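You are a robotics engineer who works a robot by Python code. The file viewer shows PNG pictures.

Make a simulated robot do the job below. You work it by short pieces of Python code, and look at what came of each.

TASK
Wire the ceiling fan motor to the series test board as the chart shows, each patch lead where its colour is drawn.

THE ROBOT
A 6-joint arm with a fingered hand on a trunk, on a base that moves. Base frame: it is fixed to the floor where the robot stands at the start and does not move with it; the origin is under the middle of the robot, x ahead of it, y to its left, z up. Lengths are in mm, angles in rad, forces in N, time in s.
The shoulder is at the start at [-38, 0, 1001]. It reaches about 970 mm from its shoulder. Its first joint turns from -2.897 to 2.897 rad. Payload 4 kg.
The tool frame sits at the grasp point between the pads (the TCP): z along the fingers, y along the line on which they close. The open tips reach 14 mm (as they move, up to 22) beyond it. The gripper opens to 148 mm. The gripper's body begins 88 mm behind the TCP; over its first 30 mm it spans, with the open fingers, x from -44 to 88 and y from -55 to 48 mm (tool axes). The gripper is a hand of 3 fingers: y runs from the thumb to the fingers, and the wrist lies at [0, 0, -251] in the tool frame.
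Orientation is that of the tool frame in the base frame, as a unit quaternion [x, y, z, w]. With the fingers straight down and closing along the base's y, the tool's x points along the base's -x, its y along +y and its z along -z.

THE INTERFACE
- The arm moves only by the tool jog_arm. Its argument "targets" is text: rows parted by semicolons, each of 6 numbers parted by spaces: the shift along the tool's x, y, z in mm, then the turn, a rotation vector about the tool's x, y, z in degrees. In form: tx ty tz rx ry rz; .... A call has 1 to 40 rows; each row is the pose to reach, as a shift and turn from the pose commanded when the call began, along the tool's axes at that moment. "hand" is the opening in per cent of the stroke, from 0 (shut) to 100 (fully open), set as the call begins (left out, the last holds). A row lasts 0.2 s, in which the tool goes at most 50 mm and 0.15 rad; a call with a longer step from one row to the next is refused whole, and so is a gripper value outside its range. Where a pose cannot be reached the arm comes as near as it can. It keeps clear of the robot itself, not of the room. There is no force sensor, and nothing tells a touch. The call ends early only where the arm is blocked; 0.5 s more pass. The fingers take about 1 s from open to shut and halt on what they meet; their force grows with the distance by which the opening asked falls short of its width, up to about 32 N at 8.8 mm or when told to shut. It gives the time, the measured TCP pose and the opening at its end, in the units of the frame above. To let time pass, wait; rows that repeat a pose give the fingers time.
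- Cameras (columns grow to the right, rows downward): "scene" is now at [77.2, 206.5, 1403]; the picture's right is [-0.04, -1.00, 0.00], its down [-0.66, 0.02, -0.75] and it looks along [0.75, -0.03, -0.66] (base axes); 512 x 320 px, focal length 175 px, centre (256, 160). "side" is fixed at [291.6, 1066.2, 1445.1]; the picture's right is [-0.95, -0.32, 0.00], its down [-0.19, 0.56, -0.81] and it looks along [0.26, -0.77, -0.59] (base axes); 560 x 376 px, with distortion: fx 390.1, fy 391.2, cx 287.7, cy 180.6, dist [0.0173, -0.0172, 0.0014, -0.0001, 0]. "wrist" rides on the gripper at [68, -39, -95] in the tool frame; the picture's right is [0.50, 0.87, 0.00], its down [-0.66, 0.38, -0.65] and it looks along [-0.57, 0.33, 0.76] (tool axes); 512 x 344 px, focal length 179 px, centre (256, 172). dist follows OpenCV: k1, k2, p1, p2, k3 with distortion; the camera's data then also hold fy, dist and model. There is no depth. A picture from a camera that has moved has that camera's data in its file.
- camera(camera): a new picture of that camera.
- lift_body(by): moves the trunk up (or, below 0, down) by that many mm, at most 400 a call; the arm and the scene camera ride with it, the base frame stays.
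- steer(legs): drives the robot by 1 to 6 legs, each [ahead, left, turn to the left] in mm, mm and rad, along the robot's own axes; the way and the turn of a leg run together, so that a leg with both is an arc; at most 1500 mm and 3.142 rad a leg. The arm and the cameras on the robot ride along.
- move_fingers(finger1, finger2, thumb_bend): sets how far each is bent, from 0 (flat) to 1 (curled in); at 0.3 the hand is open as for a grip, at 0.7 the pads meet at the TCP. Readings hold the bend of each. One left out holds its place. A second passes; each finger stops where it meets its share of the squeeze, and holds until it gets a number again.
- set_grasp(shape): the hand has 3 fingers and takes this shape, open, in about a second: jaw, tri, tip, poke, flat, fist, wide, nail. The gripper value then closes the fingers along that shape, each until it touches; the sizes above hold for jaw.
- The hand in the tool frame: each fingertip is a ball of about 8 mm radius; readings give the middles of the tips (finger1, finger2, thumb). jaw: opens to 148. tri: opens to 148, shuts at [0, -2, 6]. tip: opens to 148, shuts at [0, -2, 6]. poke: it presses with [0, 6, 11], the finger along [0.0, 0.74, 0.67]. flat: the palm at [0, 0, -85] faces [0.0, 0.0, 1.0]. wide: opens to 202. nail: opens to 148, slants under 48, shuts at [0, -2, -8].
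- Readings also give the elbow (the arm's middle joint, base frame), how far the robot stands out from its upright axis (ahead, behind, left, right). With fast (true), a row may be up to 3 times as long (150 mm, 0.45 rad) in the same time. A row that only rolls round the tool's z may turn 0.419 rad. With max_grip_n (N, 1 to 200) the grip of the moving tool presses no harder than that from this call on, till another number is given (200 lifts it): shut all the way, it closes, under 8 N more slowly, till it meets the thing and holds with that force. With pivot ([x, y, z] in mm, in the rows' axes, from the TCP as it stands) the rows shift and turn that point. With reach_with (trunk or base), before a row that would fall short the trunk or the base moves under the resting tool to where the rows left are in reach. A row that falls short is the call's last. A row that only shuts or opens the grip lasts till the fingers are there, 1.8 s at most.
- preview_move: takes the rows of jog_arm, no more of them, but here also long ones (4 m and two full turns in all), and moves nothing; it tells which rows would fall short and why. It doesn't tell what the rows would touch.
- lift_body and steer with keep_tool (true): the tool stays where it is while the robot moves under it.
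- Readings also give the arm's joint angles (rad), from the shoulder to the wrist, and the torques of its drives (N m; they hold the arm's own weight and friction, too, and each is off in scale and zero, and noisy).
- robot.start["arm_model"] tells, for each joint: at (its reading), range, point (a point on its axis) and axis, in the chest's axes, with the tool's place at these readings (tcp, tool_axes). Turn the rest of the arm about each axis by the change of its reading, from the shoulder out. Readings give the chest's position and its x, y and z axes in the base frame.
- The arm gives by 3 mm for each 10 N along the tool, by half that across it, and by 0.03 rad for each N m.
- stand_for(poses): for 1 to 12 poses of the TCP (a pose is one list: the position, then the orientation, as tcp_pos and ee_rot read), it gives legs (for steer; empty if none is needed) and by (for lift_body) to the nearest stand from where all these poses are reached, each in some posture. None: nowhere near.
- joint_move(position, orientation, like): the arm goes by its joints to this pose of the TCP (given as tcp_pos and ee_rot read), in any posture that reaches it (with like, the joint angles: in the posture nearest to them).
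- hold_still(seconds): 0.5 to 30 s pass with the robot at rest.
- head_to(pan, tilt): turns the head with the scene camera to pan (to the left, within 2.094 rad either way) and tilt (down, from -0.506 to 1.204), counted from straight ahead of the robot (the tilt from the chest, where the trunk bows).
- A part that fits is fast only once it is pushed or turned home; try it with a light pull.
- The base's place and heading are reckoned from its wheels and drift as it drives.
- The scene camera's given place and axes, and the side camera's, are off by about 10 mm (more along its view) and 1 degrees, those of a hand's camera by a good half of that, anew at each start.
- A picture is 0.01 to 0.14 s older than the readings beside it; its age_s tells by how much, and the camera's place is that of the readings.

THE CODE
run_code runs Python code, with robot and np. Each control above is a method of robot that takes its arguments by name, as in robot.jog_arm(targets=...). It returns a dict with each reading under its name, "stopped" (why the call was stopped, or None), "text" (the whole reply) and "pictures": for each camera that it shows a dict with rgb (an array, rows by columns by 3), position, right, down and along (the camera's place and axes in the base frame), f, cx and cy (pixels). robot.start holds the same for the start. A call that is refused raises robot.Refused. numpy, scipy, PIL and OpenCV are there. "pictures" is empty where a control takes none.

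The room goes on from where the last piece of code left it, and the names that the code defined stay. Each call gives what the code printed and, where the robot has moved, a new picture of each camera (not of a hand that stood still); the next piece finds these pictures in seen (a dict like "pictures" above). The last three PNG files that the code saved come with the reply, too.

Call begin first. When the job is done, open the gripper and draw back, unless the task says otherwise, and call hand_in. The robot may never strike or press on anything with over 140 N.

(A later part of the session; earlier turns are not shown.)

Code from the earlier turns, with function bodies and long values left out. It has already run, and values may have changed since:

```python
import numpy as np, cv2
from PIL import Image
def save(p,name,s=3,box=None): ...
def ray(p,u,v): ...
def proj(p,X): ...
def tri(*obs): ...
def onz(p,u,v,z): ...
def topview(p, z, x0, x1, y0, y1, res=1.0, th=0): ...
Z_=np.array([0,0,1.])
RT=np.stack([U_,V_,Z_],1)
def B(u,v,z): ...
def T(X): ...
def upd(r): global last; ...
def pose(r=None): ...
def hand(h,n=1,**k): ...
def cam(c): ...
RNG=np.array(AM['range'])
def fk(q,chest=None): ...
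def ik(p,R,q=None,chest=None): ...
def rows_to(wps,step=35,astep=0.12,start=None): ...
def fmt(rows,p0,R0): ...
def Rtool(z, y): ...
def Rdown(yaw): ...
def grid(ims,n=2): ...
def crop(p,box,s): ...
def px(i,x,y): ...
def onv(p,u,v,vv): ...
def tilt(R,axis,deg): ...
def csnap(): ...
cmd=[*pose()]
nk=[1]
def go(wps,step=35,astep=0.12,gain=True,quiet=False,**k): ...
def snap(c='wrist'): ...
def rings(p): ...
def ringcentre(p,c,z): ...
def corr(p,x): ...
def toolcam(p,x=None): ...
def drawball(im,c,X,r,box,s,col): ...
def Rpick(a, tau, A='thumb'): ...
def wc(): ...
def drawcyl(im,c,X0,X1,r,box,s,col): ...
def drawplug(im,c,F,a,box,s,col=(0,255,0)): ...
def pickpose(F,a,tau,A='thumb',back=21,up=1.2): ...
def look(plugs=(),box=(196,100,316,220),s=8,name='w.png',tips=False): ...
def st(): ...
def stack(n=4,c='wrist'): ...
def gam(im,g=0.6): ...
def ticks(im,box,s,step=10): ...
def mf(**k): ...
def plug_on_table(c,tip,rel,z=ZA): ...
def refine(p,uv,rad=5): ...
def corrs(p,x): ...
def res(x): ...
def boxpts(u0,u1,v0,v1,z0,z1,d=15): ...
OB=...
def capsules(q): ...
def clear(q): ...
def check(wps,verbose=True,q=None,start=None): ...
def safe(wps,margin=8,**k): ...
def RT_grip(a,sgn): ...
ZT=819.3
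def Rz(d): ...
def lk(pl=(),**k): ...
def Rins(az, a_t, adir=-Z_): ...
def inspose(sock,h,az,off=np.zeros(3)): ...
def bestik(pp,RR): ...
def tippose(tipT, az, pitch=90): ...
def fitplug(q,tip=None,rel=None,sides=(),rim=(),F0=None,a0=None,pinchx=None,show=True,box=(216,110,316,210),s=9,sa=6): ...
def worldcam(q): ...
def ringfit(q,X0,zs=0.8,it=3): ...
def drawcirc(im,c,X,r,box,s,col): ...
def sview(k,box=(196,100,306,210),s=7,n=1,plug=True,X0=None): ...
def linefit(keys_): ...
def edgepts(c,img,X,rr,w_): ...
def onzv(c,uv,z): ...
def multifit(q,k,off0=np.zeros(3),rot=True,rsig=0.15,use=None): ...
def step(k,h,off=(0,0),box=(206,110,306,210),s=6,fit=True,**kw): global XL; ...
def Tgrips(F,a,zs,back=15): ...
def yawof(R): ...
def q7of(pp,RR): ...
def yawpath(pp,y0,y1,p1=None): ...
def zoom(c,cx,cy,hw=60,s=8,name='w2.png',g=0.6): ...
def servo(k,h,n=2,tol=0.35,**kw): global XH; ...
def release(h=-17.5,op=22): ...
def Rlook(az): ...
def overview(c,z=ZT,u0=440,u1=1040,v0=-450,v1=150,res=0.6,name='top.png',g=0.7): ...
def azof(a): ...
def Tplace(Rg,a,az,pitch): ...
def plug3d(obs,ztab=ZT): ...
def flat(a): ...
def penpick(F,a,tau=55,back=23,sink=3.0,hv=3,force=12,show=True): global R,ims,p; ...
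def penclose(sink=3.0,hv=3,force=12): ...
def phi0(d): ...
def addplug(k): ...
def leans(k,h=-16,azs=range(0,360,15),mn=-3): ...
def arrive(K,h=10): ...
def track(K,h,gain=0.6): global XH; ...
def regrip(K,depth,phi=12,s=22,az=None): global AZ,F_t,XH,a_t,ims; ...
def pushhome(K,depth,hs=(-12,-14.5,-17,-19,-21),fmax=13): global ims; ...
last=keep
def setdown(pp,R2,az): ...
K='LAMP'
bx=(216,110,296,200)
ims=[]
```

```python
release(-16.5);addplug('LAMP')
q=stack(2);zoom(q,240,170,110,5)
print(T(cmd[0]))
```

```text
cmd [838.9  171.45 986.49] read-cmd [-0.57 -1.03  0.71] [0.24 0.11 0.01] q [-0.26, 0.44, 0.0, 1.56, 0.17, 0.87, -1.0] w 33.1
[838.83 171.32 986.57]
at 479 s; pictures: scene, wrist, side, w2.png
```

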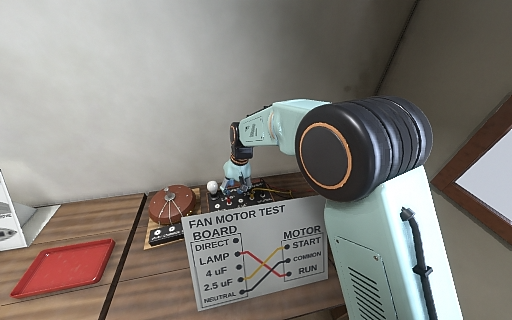

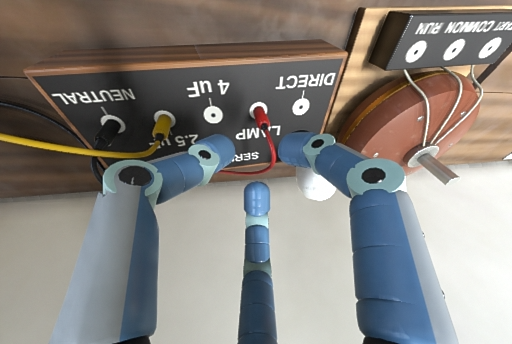

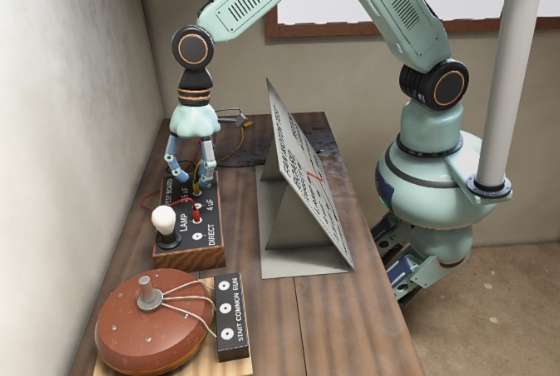

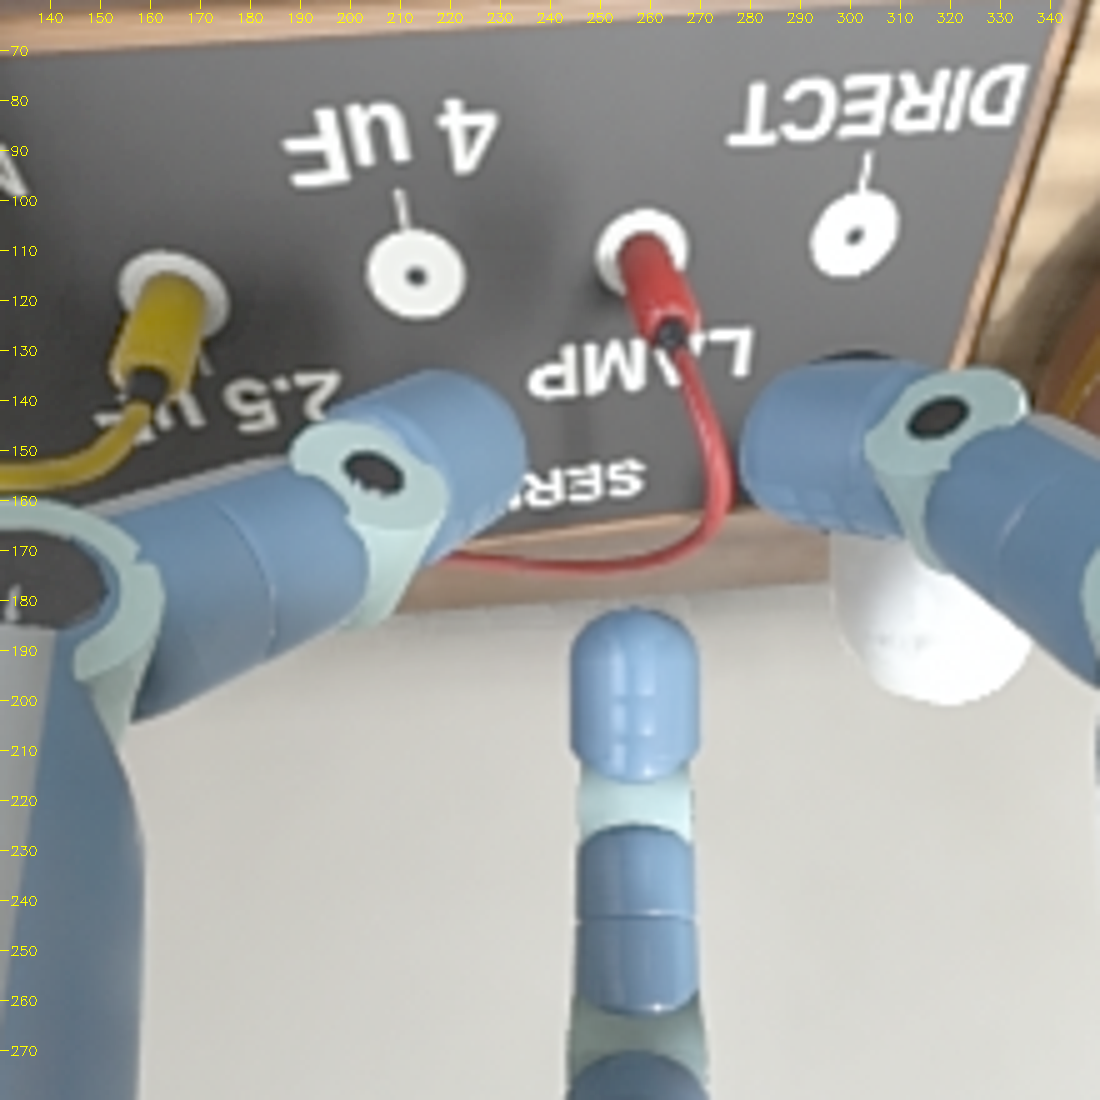

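```python
print(yawof(cmd[1]),RNG)
p0,R0=cmd[0].copy(),cmd[1].copy()
safe([(p0+Z_*100,R0)],step=20)
y=yawof(cmd[1])
for yy in (y,y-30,y+30):
    w=[(B(830,0,1090),Rdown(y)),(B(780,-230,1060),Rdown(yy))];print(yy);check(w)
```

```text
-25.00355013833037 [[-2.86  2.86]
 [-1.47  2.06]
 [ 0.    0.  ]
 [ 0.03  2.57]
 [-2.86  2.86]
 [-2.01  2.01]
 [-3.    3.  ]]
cmd [ 838.83  171.32 1086.57] read-cmd [-1.49 -1.88  0.93] [0.21 0.09 0.01] q [-0.26, 0.34, 0.0, 1.42, 0.14, 1.11, -0.95] w 33.1
-25.00666477993305
ik err 0.0 lim 0.75 [0.45, 0.36, 0.0, 1.46, 0.07, 1.18, -1.62] {}
-55.00666477993305
ik err 0.0 lim 0.75 [0.45, 0.36, 0.0, 1.46, 0.07, 1.18, -1.09] {}
4.99333522006695
ik err 0.0 lim 0.75 [0.45, 0.36, 0.0, 1.46, 0.07, 1.18, -2.14] {}
at 481 s; pictures: scene, wrist, side
```

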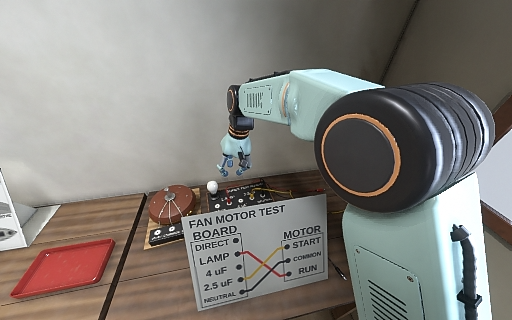

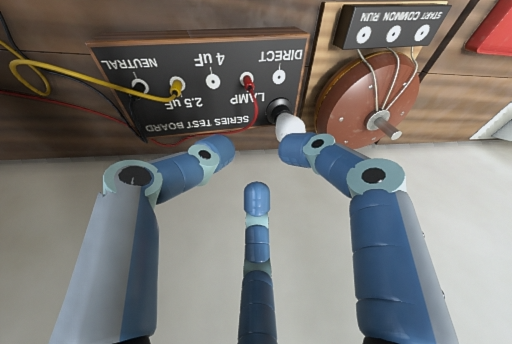

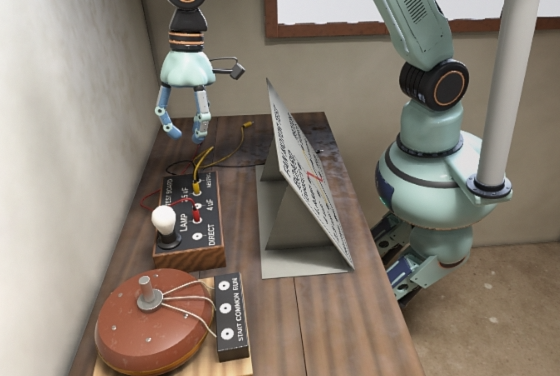

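```python
w=[(B(830,0,1090),Rdown(-25)),(B(840,-190,1050),Rdown(-40))];check(w);safe(w)
c=wc();overview(c,u0=440,u1=1040,v0=-450,v1=150,res=0.6)
Image.fromarray(gam(crop(c,(0,0,512,344),3),0.7)).save('w.png')
```

```text
ik err 0.0 lim 0.75 [0.33, 0.47, 0.0, 1.29, 0.05, 1.23, -1.23] {}
cmd [ 840. -190. 1050.] read-cmd [ 0.31 -1.82  0.  ] [-0.04  0.16  0.17] q [0.34, 0.48, 0.0, 1.28, 0.05, 1.24, -1.23] w 33.1
at 483 s; pictures: scene, wrist, side, top.png, w.png
```

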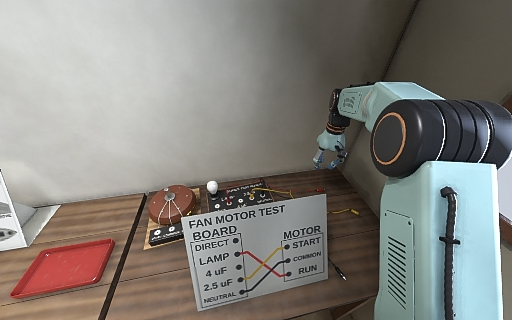

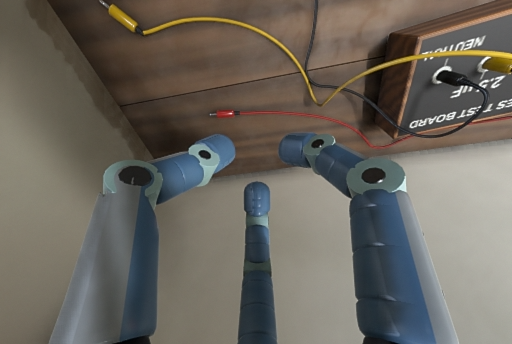

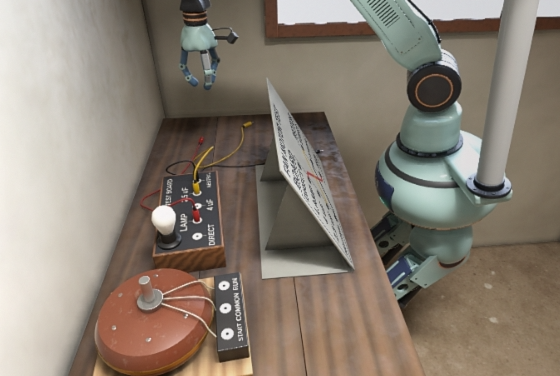

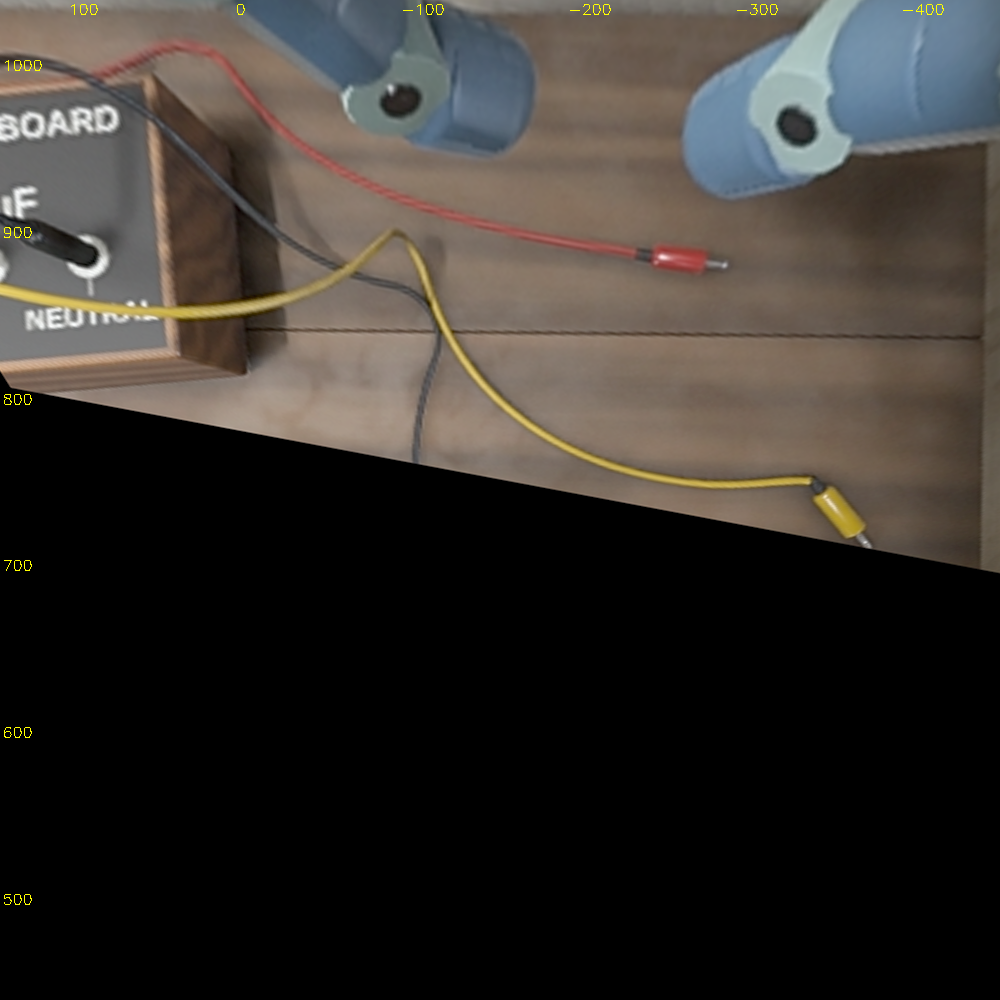

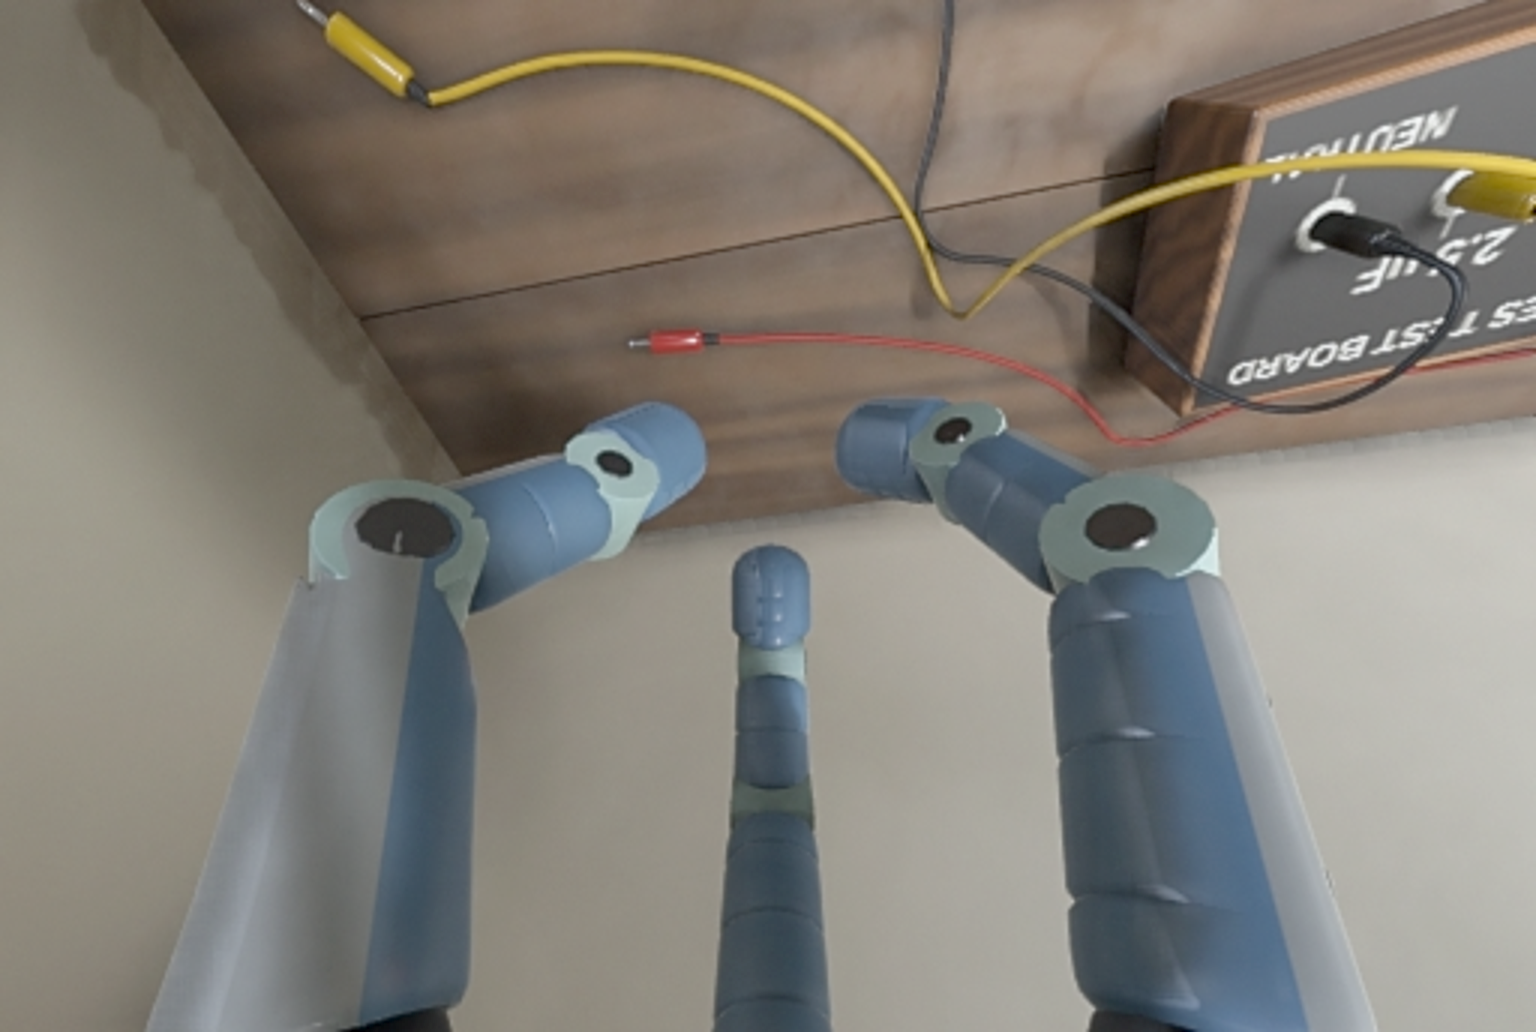

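```python
FA,a_=plug_on_table(c,(209.5,114.8),(239.8,112.8),z=825.5)
print(azof(a_), list(OB))
for tau in (45,50,57):
    w=pickpose(FA,a_,tau,back=23,up=-1)
    for qq in bestik(*w):
        print(tau,np.round(qq,2).tolist(),{k:v for k,v in clear(qq).items() if v[0]<60}, 'wrist',T(fk(qq)[2][5]))
for pos in ((880,-300),(800,-300),(760,-280)):
  for az in (200,220,240,260,280,300):
    a=RT@np.array([np.cos(np.radians(az)),np.sin(np.radians(az)),0])
    w=pickpose(B(*pos,825.5),a,57,back=23,up=-1)
    for qq in bestik(*w):
        print(pos,az,np.round(qq,2).tolist(),{k:v for k,v in clear(qq).items() if v[0]<40}, 'wrist',T(fk(qq)[2][5]))
```

```text
len 54.9 F [ 881.64 -269.48  825.5 ] a [-0.11 -0.99  0.  ]
263.4177660967723 ['chart', 'bulb', 'shaft', 'motor', 'plug_NEUTRAL', 'plug_uf25', 'plug_LAMP']
45 [0.1, 0.96, 0.0, 1.24, -0.94, 1.05, -0.96] {'chart': (19, 'fore'), 'backwall': (48, 'wrist')} wrist [ 904.33  -72.44 1012.18]
50 [0.07, 0.99, 0.0, 1.22, -1.01, 1.1, -0.9] {'chart': (11, 'fore'), 'plug_NEUTRAL': (52, 'wrist'), 'backwall': (46, 'wrist')} wrist [906.13 -56.85 996.18]
57 [0.04, 1.04, 0.0, 1.19, -1.11, 1.2, -0.82] {'chart': (-1, 'fore'), 'plug_NEUTRAL': (25, 'wrist'), 'backwall': (44, 'wrist')} wrist [908.36 -37.48 971.62]
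(880, -300) 260 [0.09, 1.08, 0.0, 1.1, -1.08, 1.22, -0.87] {'chart': (-6, 'fore'), 'backwall': (31, 'wrist')} wrist [920.51 -70.01 971.63]
(880, -300) 280 [0.11, 0.91, 0.0, 1.52, -1.46, 0.93, -0.68] {'chart': (-7, 'fore')} wrist [839.41 -70.03 971.62]
(880, -300) 300 [0.18, 0.81, 0.0, 1.81, -2.03, 0.77, -0.38] {'chart': (-40, 'fore')} wrist [763.21 -97.78 971.62]
(800, -300) 220 [0.19, 1.42, 0.0, 0.35, -0.73, 1.86, -0.88] {'chart': (-60, 'fore'), 'backwall': (-27, 'wrist')} wrist [ 978.85 -149.85  971.62]
(800, -300) 240 [0.13, 1.08, 0.0, 1.11, -0.89, 1.4, -0.75] {'chart': (-7, 'fore'), 'backwall': (35, 'wrist')} wrist [916.72 -97.73 971.62]
(800, -300) 260 [0.11, 0.91, 0.0, 1.52, -1.18, 1.11, -0.63] {'chart': (-7, 'fore')} wrist [840.51 -70.01 971.62]
(800, -300) 280 [0.12, 0.8, 0.0, 1.84, -1.63, 0.91, -0.42] {'chart': (-41, 'fore')} wrist [759.41 -70.02 971.62]
(800, -300) 300 [0.21, 0.73, 0.0, 2.08, -2.23, 0.86, -0.14] {'chart': (-62, 'fore')} wrist [683.2  -97.78 971.61]
(760, -280) 220 [0.18, 1.17, 0.0, 0.91, -0.69, 1.64, -0.67] {'chart': (-23, 'fore'), 'backwall': (13, 'wrist')} wrist [ 938.86 -129.85  971.62]
(760, -280) 240 [0.11, 0.98, 0.0, 1.34, -0.9, 1.33, -0.63] {'chart': (-1, 'fore')} wrist [876.72 -77.73 971.62]
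(760, -280) 260 [0.08, 0.85, 0.0, 1.69, -1.22, 1.08, -0.51] {'chart': (-21, 'fore')} wrist [800.51 -50.01 971.62]
(760, -280) 280 [0.09, 0.75, 0.0, 1.99, -1.68, 0.93, -0.29] {'chart': (-58, 'fore')} wrist [719.41 -50.02 971.62]
(760, -280) 300 [0.19, 0.7, 0.0, 2.22, -2.27, 0.93, -0.04] {'chart': (-57, 'fore')} wrist [643.2  -77.77 971.61]
at 483 s; pictures: none, as the robot has not moved
```

```python
print([T(x) for x in fk(last['joint angles'])[2]])
print({k:v for k,v in last.items() if k not in ('pictures','text')})
print(OB['chart'].min(0),OB['chart'].max(0),len(OB['chart']))
```

```text
[array([257.07,  -3.25, 932.07]), array([ 282.98,   -3.54, 1097.56]), array([ 346.73,  -21.28, 1188.27]), array([ 524.2 ,  -74.24, 1377.67]), array([ 634.41, -113.4 , 1376.98]), array([ 841.99, -191.47, 1299.3 ]), array([ 841.75, -191.55, 1229.35])]
{'stopped': None, 'clock': 483.1, 'tcp_pos': [845.1, 169.5, 1050.0], 'ee_rot': [0.136, 0.991, -0.001, -0.001], 'grip_width': 33.1, 'shape': 'jaw', 'bend': [0.61, 0.61, 0.61], 'fingertips': [[21.9, 12.7, 6.0], [-20.8, 12.0, 5.9], [-0.2, -24.5, 6.6]], 'joint angles': [0.335, 0.482, 0.0, 1.279, 0.051, 1.237, -1.232], 'joint torques': [1.91, -18.25, 0.11, -9.52, -0.16, 0.1, 0.06], 'elbow': [510.3, 147.5, 1375.5], "joints allow a turn about the tool's z of": [4.189, -1.745], 'trunk travel left (down, up)': [-249.0, 68.0], 'robot x, y, heading': [288.3, 123.2, 0.413], 'stands out': [595.0, 293.0, 350.0, 260.0], 'chest position': [232.4, 100.9, 1102.2], 'chest axes': [[0.9053, 0.3956, -0.1547], [-0.4004, 0.9164, 0.0002], [0.1418, 0.0618, 0.988]], 'head pan, tilt': [-0.199, 0.702]}
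[ 527. -100.  820.] [ 719.  325. 1088.] 1648
at 483 s; pictures: none, as the robot has not moved
```

```python
import copy
def withchest(d,fn):
    global last
    sv=last;last=dict(sv);last['chest position']=list(np.array(sv['chest position'])+B(*d))
    try: return fn()
    finally: last=sv
print(B(0,0,0))
def rep(w):
    for qq in bestik(*w): print('   ',np.round(qq,2).tolist(),{k:v for k,v in clear(qq).items() if v[0]<60})
for tau in (52,57):
  for d in ((0,0,0),(0,0,60),(-20,0,60),(0,-60,0),(0,-120,0),(40,0,0),(0,-120,60)):
    print(tau,d);withchest(d,lambda:rep(pickpose(FA,a_,tau,back=23,up=-1)))
```

```text
[0. 0. 0.]
52 (0, 0, 0)
    [0.06, 1.01, 0.0, 1.21, -1.04, 1.13, -0.87] {'chart': (8, 'fore'), 'plug_NEUTRAL': (44, 'wrist'), 'backwall': (45, 'wrist')}
52 (0, 0, 60)
    [0.06, 1.13, 0.0, 1.14, -1.06, 1.11, -0.82] {'chart': (20, 'fore'), 'plug_NEUTRAL': (44, 'wrist'), 'backwall': (45, 'wrist')}
52 (-20, 0, 60)
    [0.06, 1.19, 0.0, 1.01, -1.03, 1.14, -0.89] {'chart': (2, 'fore'), 'plug_NEUTRAL': (44, 'wrist'), 'backwall': (45, 'wrist')}
52 (0, -60, 0)
    [-0.03, 1.0, 0.0, 1.22, -1.0, 1.19, -0.83] {'chart': (9, 'fore'), 'plug_NEUTRAL': (44, 'wrist'), 'backwall': (45, 'wrist')}
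52 (0, -120, 0)
    [-0.12, 1.01, 0.0, 1.2, -0.96, 1.26, -0.79] {'chart': (7, 'fore'), 'plug_NEUTRAL': (44, 'wrist'), 'backwall': (45, 'wrist')}
52 (40, 0, 0)
    [0.07, 0.92, 0.0, 1.42, -1.1, 1.07, -0.76] {'chart': (36, 'fore'), 'plug_NEUTRAL': (44, 'wrist'), 'backwall': (45, 'wrist')}
52 (0, -120, 60)
    [-0.12, 1.14, 0.0, 1.12, -0.97, 1.23, -0.75] {'chart': (18, 'fore'), 'plug_NEUTRAL': (44, 'wrist'), 'backwall': (45, 'wrist')}
57 (0, 0, 0)
    [0.04, 1.04, 0.0, 1.19, -1.11, 1.2, -0.82] {'chart': (-1, 'fore'), 'plug_NEUTRAL': (25, 'wrist'), 'backwall': (44, 'wrist')}
57 (0, 0, 60)
    [0.04, 1.18, 0.0, 1.1, -1.13, 1.18, -0.78] {'chart': (10, 'fore'), 'plug_NEUTRAL': (25, 'wrist'), 'backwall': (44, 'wrist')}
57 (-20, 0, 60)
    [0.04, 1.23, 0.0, 0.97, -1.1, 1.21, -0.85] {'chart': (-10, 'fore'), 'plug_NEUTRAL': (25, 'wrist'), 'backwall': (44, 'wrist')}
57 (0, -60, 0)
    [-0.05, 1.04, 0.0, 1.19, -1.07, 1.26, -0.78] {'chart': (-1, 'fore'), 'plug_NEUTRAL': (25, 'wrist'), 'backwall': (44, 'wrist')}
57 (0, -120, 0)
    [-0.14, 1.06, 0.0, 1.16, -1.01, 1.33, -0.76] {'chart': (-4, 'fore'), 'plug_NEUTRAL': (25, 'wrist'), 'backwall': (44, 'wrist')}
57 (40, 0, 0)
    [0.05, 0.96, 0.0, 1.4, -1.16, 1.14, -0.7] {'chart': (29, 'fore'), 'plug_NEUTRAL': (25, 'wrist'), 'backwall': (44, 'wrist')}
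57 (0, -120, 60)
    [-0.14, 1.19, 0.0, 1.07, -1.02, 1.31, -0.72] {'chart': (6, 'fore'), 'plug_NEUTRAL': (25, 'wrist'), 'backwall': (44, 'wrist')}
at 483 s; pictures: none, as the robot has not moved
```

```python
r=upd(robot.lift_body(by=60));print(r['text'])
cmd[0],cmd[1]=pose();nk[0]=1
print(T(cmd[0]),T(np.array(last['chest position'])))
for tau in (53,55,57): rep(pickpose(FA,a_,tau,back=23,up=-1))
```

```text
clock: 484.4
tcp_pos: [843.3, 171.6, 1108.2]
ee_rot: [0.136, 0.991, -0.002, 0.0]
grip_width: 33.1
shape: jaw
bend: [0.61, 0.61, 0.61]
fingertips: [[21.9, 12.7, 6.0], [-20.8, 12.0, 5.9], [-0.2, -24.5, 6.6]]
joint angles: [0.332, 0.494, 0.0, 1.393, 0.023, 1.18, -1.223]
joint torques: [1.48, -17.23, 0.2, -9.66, 0.06, 0.07, 0.06]
elbow: [512.8, 148.3, 1456.6]
trunk travel left (down, up): [-309.0, 8.0]
robot x, y, heading: [288.4, 123.3, 0.413]
stands out: [593.0, 260.0, 350.0, 260.0]
chest position: [251.1, 109.3, 1165.7]
chest axes: [[0.9133, 0.399, -0.0816], [-0.4003, 0.9164, 0.0001], [0.0748, 0.0326, 0.9967]]
head pan, tilt: [-0.199, 0.702]
[ 839.53 -189.17 1108.2 ] [ 273.84   -3.24 1165.7 ]
    [0.06, 1.18, 0.0, 1.24, -1.12, 1.09, -0.74] {'chart': (35, 'fore'), 'plug_NEUTRAL': (40, 'wrist'), 'backwall': (45, 'wrist')}
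    [0.05, 1.2, 0.0, 1.23, -1.14, 1.12, -0.72] {'chart': (32, 'fore'), 'plug_NEUTRAL': (32, 'wrist'), 'backwall': (44, 'wrist')}
    [0.04, 1.22, 0.0, 1.21, -1.16, 1.15, -0.7] {'chart': (28, 'fore'), 'plug_NEUTRAL': (25, 'wrist'), 'backwall': (44, 'wrist')}
at 484 s; pictures: scene, wrist, side
```

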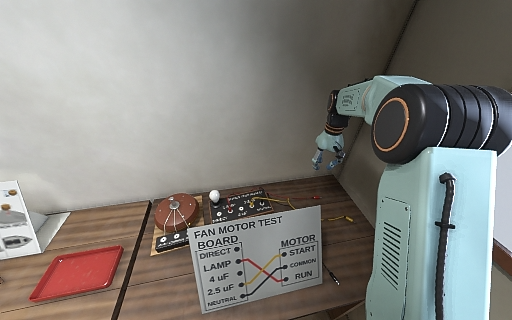

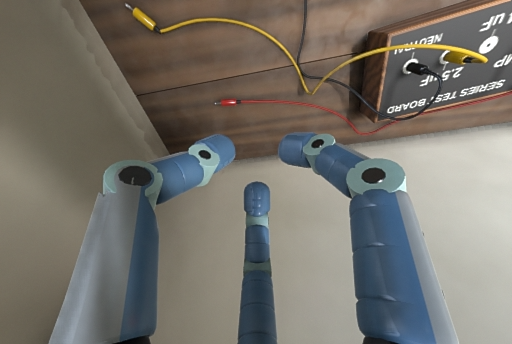

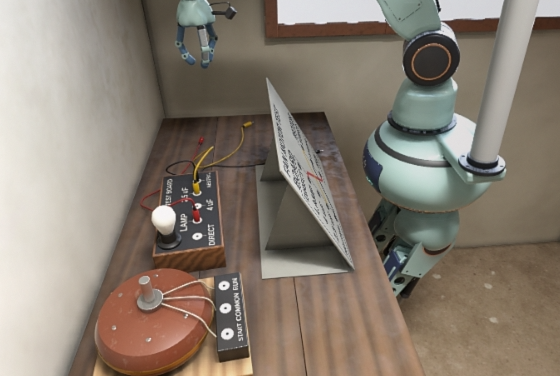

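```python
d=T(a_)[:2];pp=FA-a_*15;pp[2]=ZT
w=[(pp+Z_*180,Rpick(d,10)),(pp+Z_*62,Rpick(d,15))];check(w);safe(w,step=25,hand=60)
cb=wc();hand(16,3);zoom(cb,*proj(cb,pp+Z_*6),hw=55)
print(proj(cb,FA+a_*14),proj(cb,FA-a_*40))
```

```text
ik err 0.0 lim 0.86 [0.3, 0.93, 0.0, 1.31, -0.33, 0.8, -1.53] {}
cmd [ 883.36 -254.58  881.3 ] read-cmd [ 1.56 -0.71  5.1 ] [ 0.3  -0.2   0.04] q [0.3, 0.92, 0.0, 1.31, -0.32, 0.8, -1.54] w 89.1
[245.27 118.44] [294.62 150.97]
at 489 s; pictures: scene, wrist, side, w2.png
```

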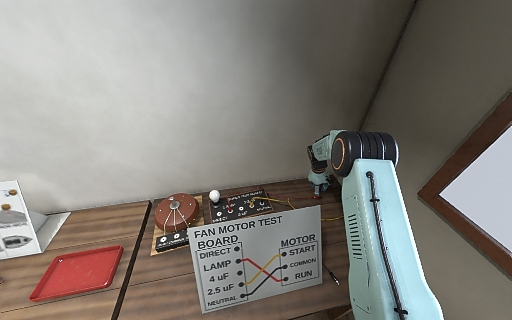

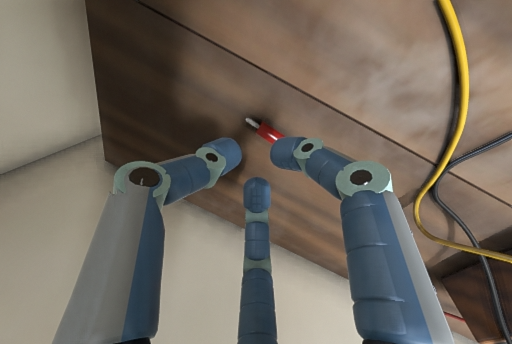

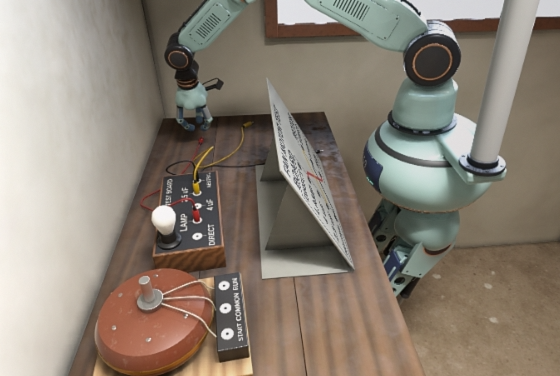

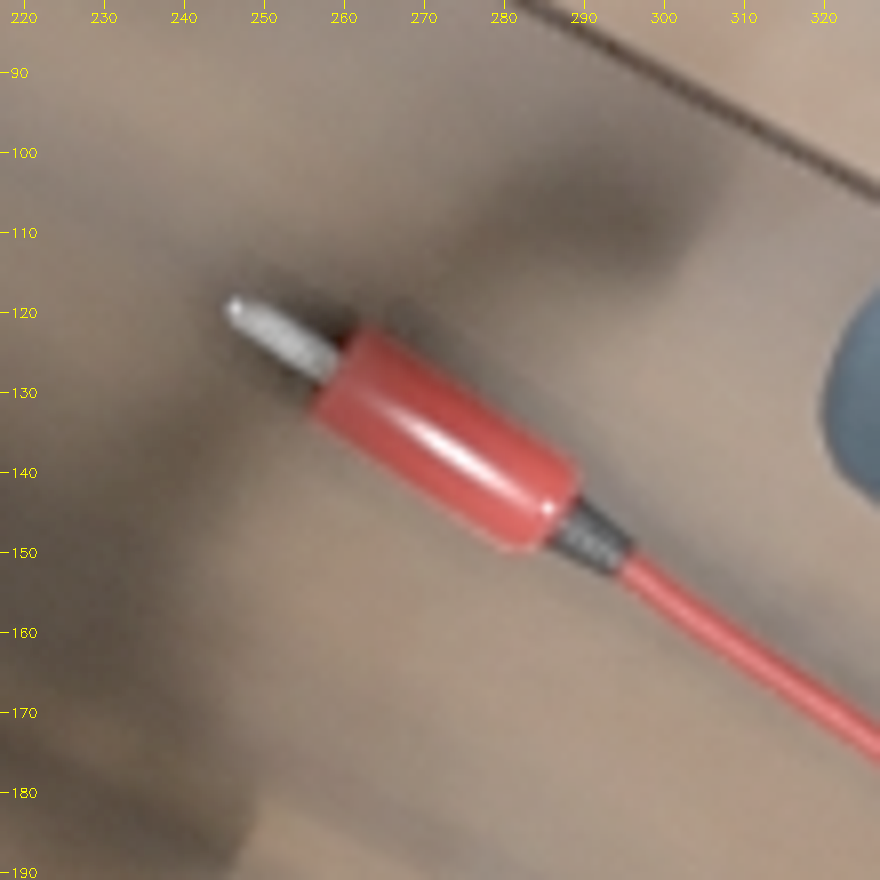

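```python
FA,a_=plug_on_table(cb,(245.3,118.6),(295.2,151.2),z=825.5)
cmd[0],cmd[1]=pose();nk[0]=1
w=pickpose(FA,a_,57,back=23,up=-1);check(w)
for dz,tau in ((70,25),(75,40),(70,57),(55,57),(45,57)):
    pw,Rw=pickpose(FA,a_,tau,back=23,up=-1);safe((pw+Z_*dz,Rw),step=15,astep=0.08)
c,_=look([(FA,a_)],box=(196,80,316,200))
```

```text
len 54.5 F [ 881.72 -269.15  825.5 ] a [-0.11 -0.99  0.  ]
ik err 0.0 lim 0.85 [0.04, 1.21, 0.0, 1.22, -1.16, 1.14, -0.7] {'chart': (29, 'fore'), 'plug_NEUTRAL': (24, 'wrist'), 'backwall': (45, 'wrist')}
cmd [ 883.67 -251.6   903.61] read-cmd [ 0.19  0.3  -2.91] [-0.4   0.37 -0.24] q [0.22, 0.9, 0.0, 1.34, -0.58, 0.85, -1.3] w 24.8
cmd [ 883.95 -249.08  909.69] read-cmd [-0.38  0.32 -1.29] [-0.12  0.05  0.01] q [0.13, 0.94, 0.0, 1.36, -0.89, 0.96, -1.0] w 24.8
cmd [ 884.3  -245.99  905.06] read-cmd [ 0.85  0.48 -0.06] [0.04 0.03 0.06] q [0.04, 1.06, 0.0, 1.31, -1.14, 1.17, -0.77] w 24.8
cmd [ 884.3  -245.99  890.06] read-cmd [1.04 0.17 0.04] [ 0.01 -0.07  0.11] q [0.04, 1.09, 0.0, 1.3, -1.14, 1.16, -0.75] w 24.8
cmd [ 884.3  -245.99  880.06] read-cmd [-0.48  1.18  1.24] [0.04 0.03 0.06] q [0.04, 1.1, 0.0, 1.29, -1.15, 1.15, -0.74] w 24.8
at 493 s; pictures: scene, wrist, side, w.png
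```

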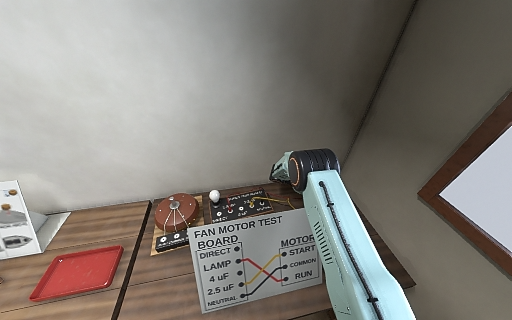

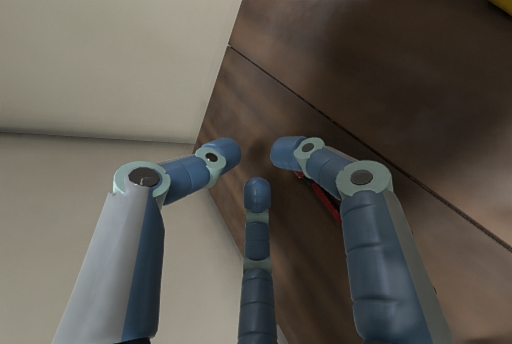

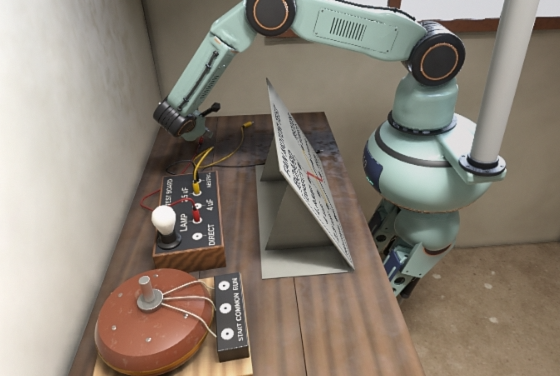

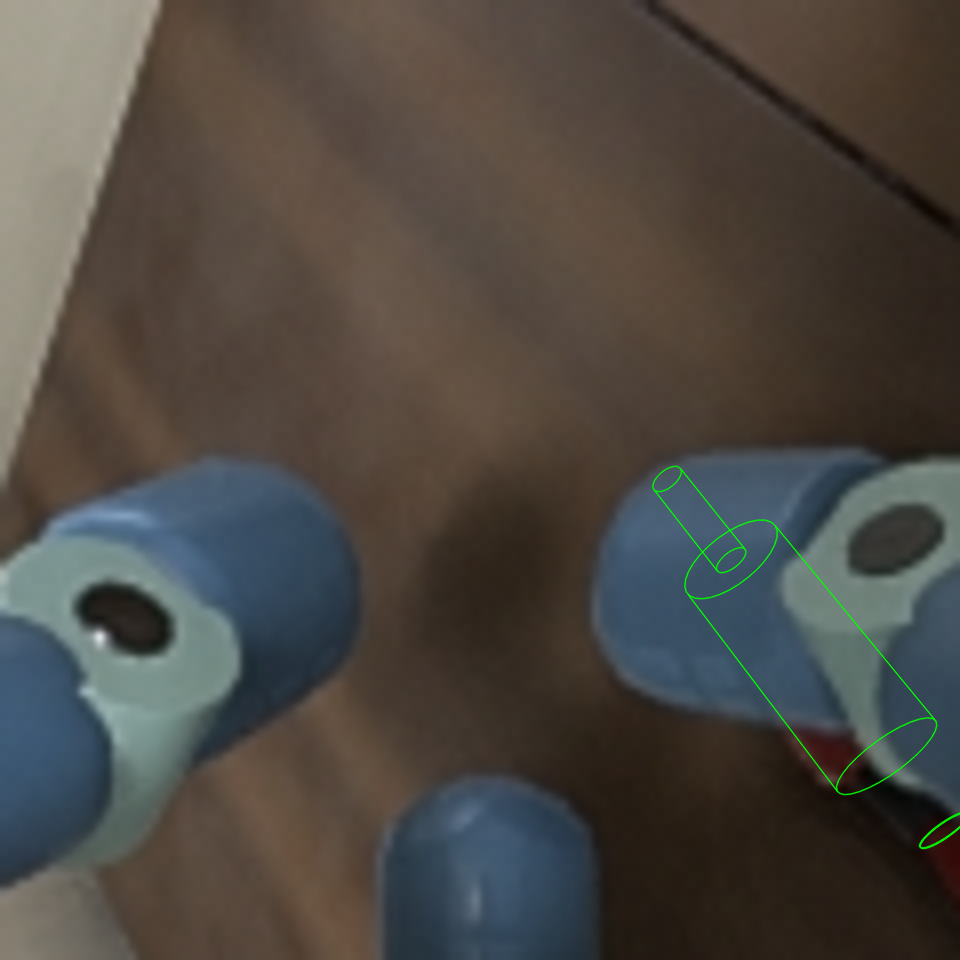

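```python
penpick(FA,a_,57)
c,_=look([(FA,a_)],box=(206,100,316,210),s=8,name=None)
Image.fromarray(gam(_,0.55)).save('w.png')
print(T(pose()[0]-cmd[0]))
```

```text
24.8 [0.65, 0.64, 0.63] [[17.3, 8.3, 4.5], [-16.1, 7.5, 4.8], [0.0, -20.1, 6.0]] [1.16, -20.06, 0.14, -6.73, -0.1, 0.26, 0.0]
[-0.91 -0.27  0.14]
at 496 s; pictures: scene, wrist, side, w.png
```

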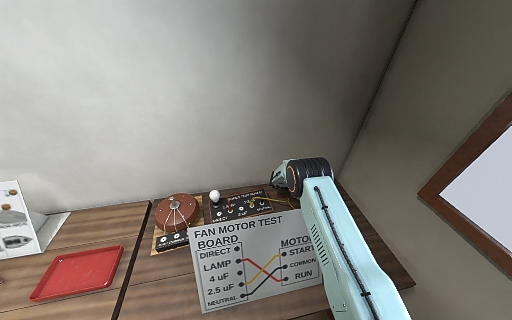

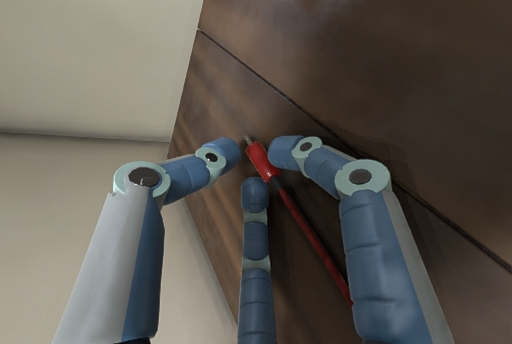

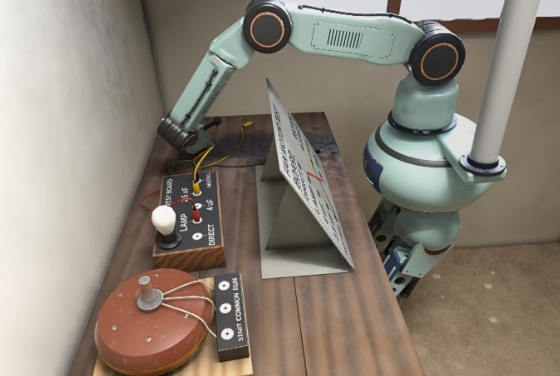

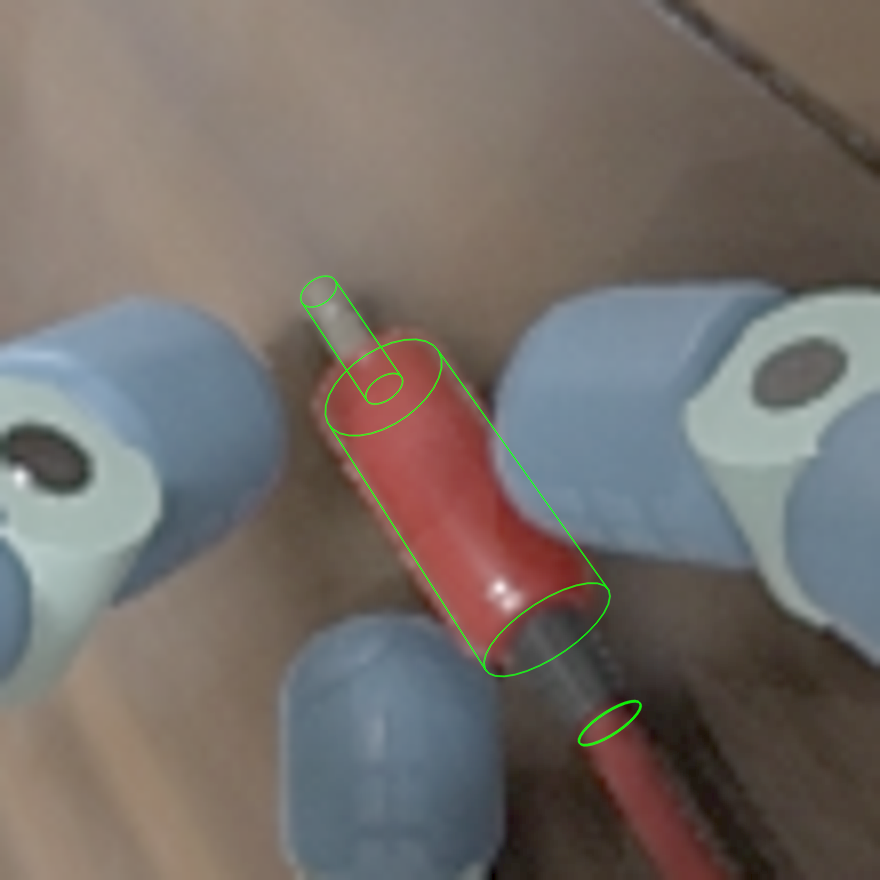

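```python
q=penclose()
```

```text
10.6 [0.7, 0.7, 0.69] [[11.1, 1.2, 2.5], [-9.9, 0.2, 4.8], [0.3, -5.3, 1.8]] [0.8, -19.33, 0.1, -6.47, 0.09, 0.03, 0.05]
10.1 [0.7, 0.7, 0.69] [[9.9, 1.0, 2.8], [-10.0, 2.1, 3.5], [-0.1, -4.1, 2.4]] [1.17, -21.57, -0.11, -7.56, -0.67, 0.75, 0.0]
10.1 [0.7, 0.7, 0.69] [[9.9, 1.0, 2.8], [-10.0, 2.1, 3.5], [-0.1, -4.1, 2.4]] [1.26, -21.67, 0.11, -7.84, -0.68, 0.81, 0.02]
at 500 s; pictures: scene, wrist, side, w.png, w2.png
```

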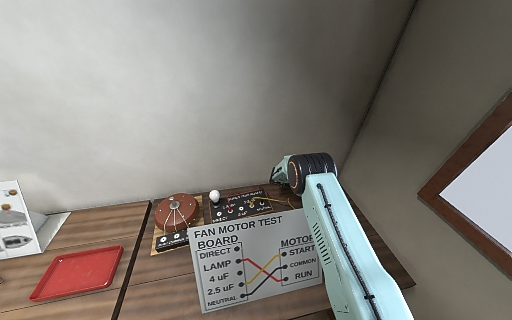

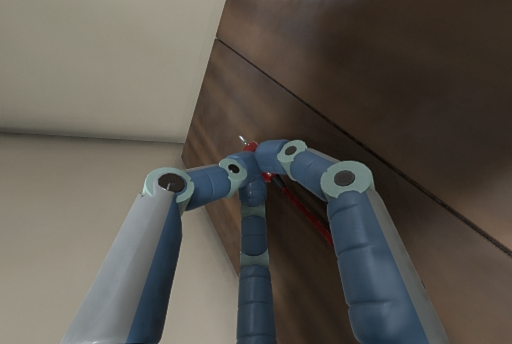

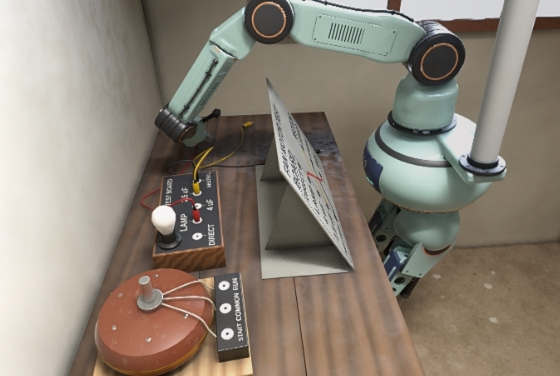

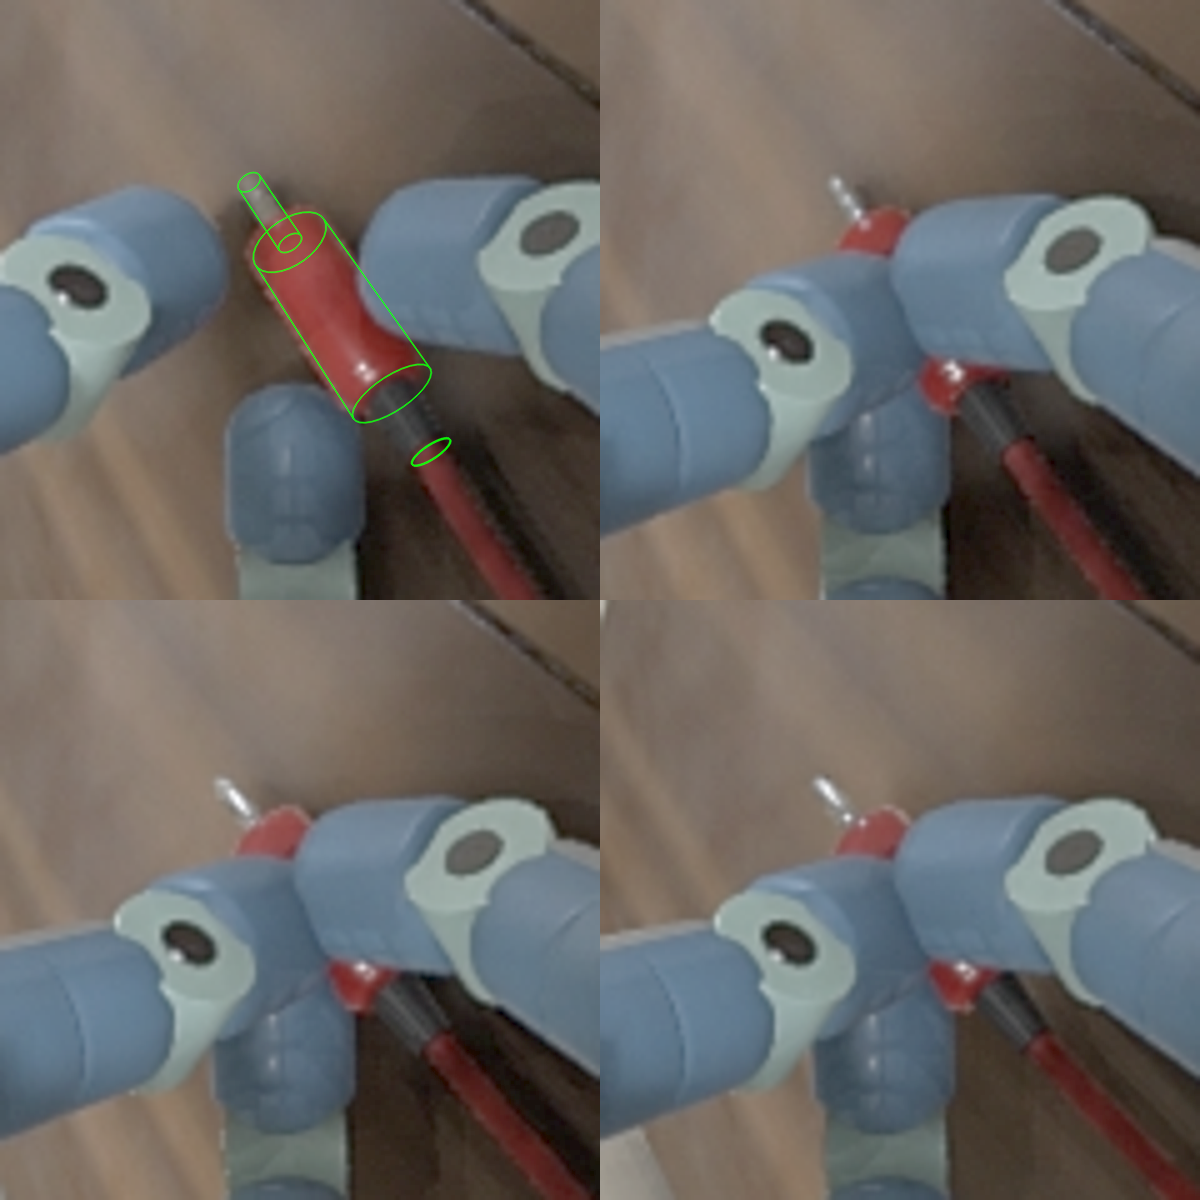

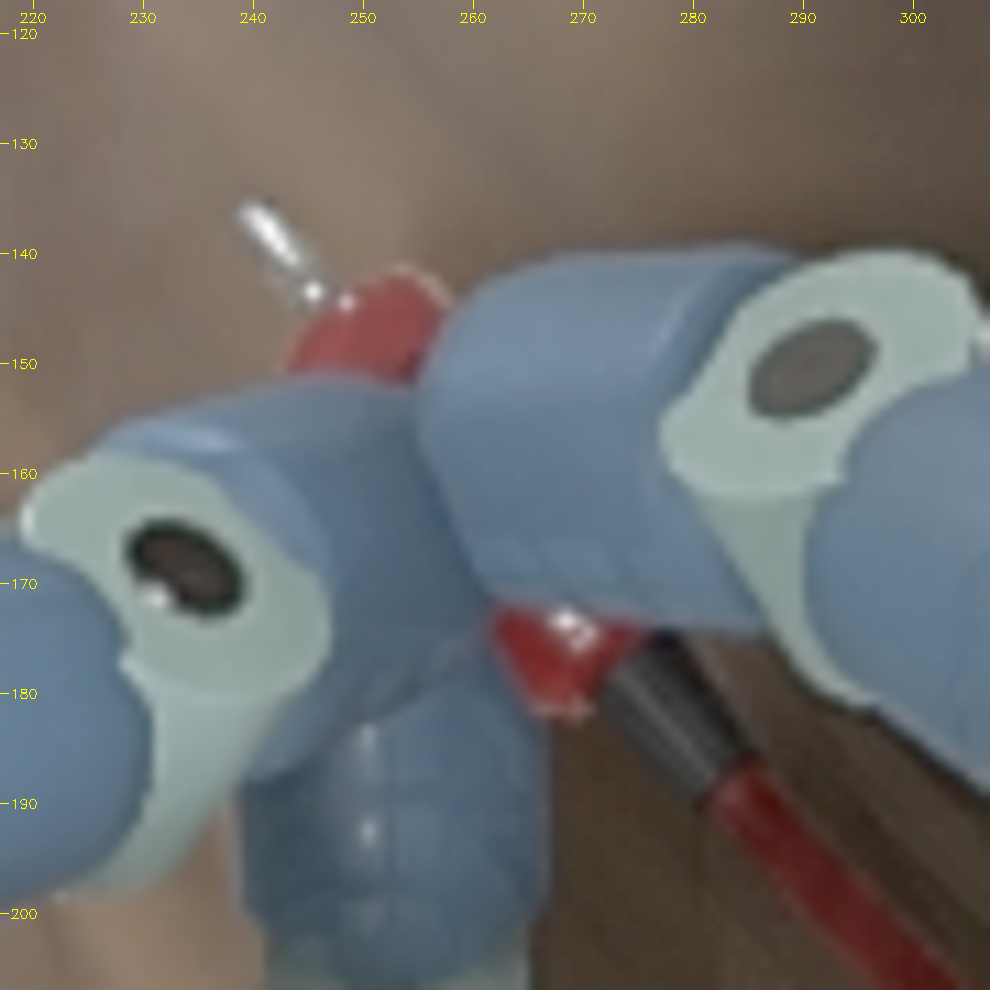

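```python
F_t,a_t=fitplug(q,(239.6,135.6),(283.3,188.0),[(257.8,144.7),(262.2,175),(264.3,180)],[(243.3,150.3),(248,144.2),(253.5,141.3)],F0=np.array([0,-5,27.]),a0=phi0(38),sa=8)
print(q['tips'])
```

```text
F [-0.43 -4.75 27.81] a [-0.012, -0.664, 0.747] phi 41.6 yaw -0.7 tip [ -0.59 -14.05  38.27] sd deg [1.22 0.74] pinch back 22.6 off 11.7 
res [ 0.22  0.15  0.27 -0.07 -0.75 -2.08  1.47 -0.34 -0.37  0.48 -0.23 -0.44
  0.13 -0.05  0.03  0.1 ]
[[  9.9   1.    2.8]
 [-10.    2.1   3.5]
 [ -0.1  -4.1   2.4]]
at 500 s; pictures: w2.png
```

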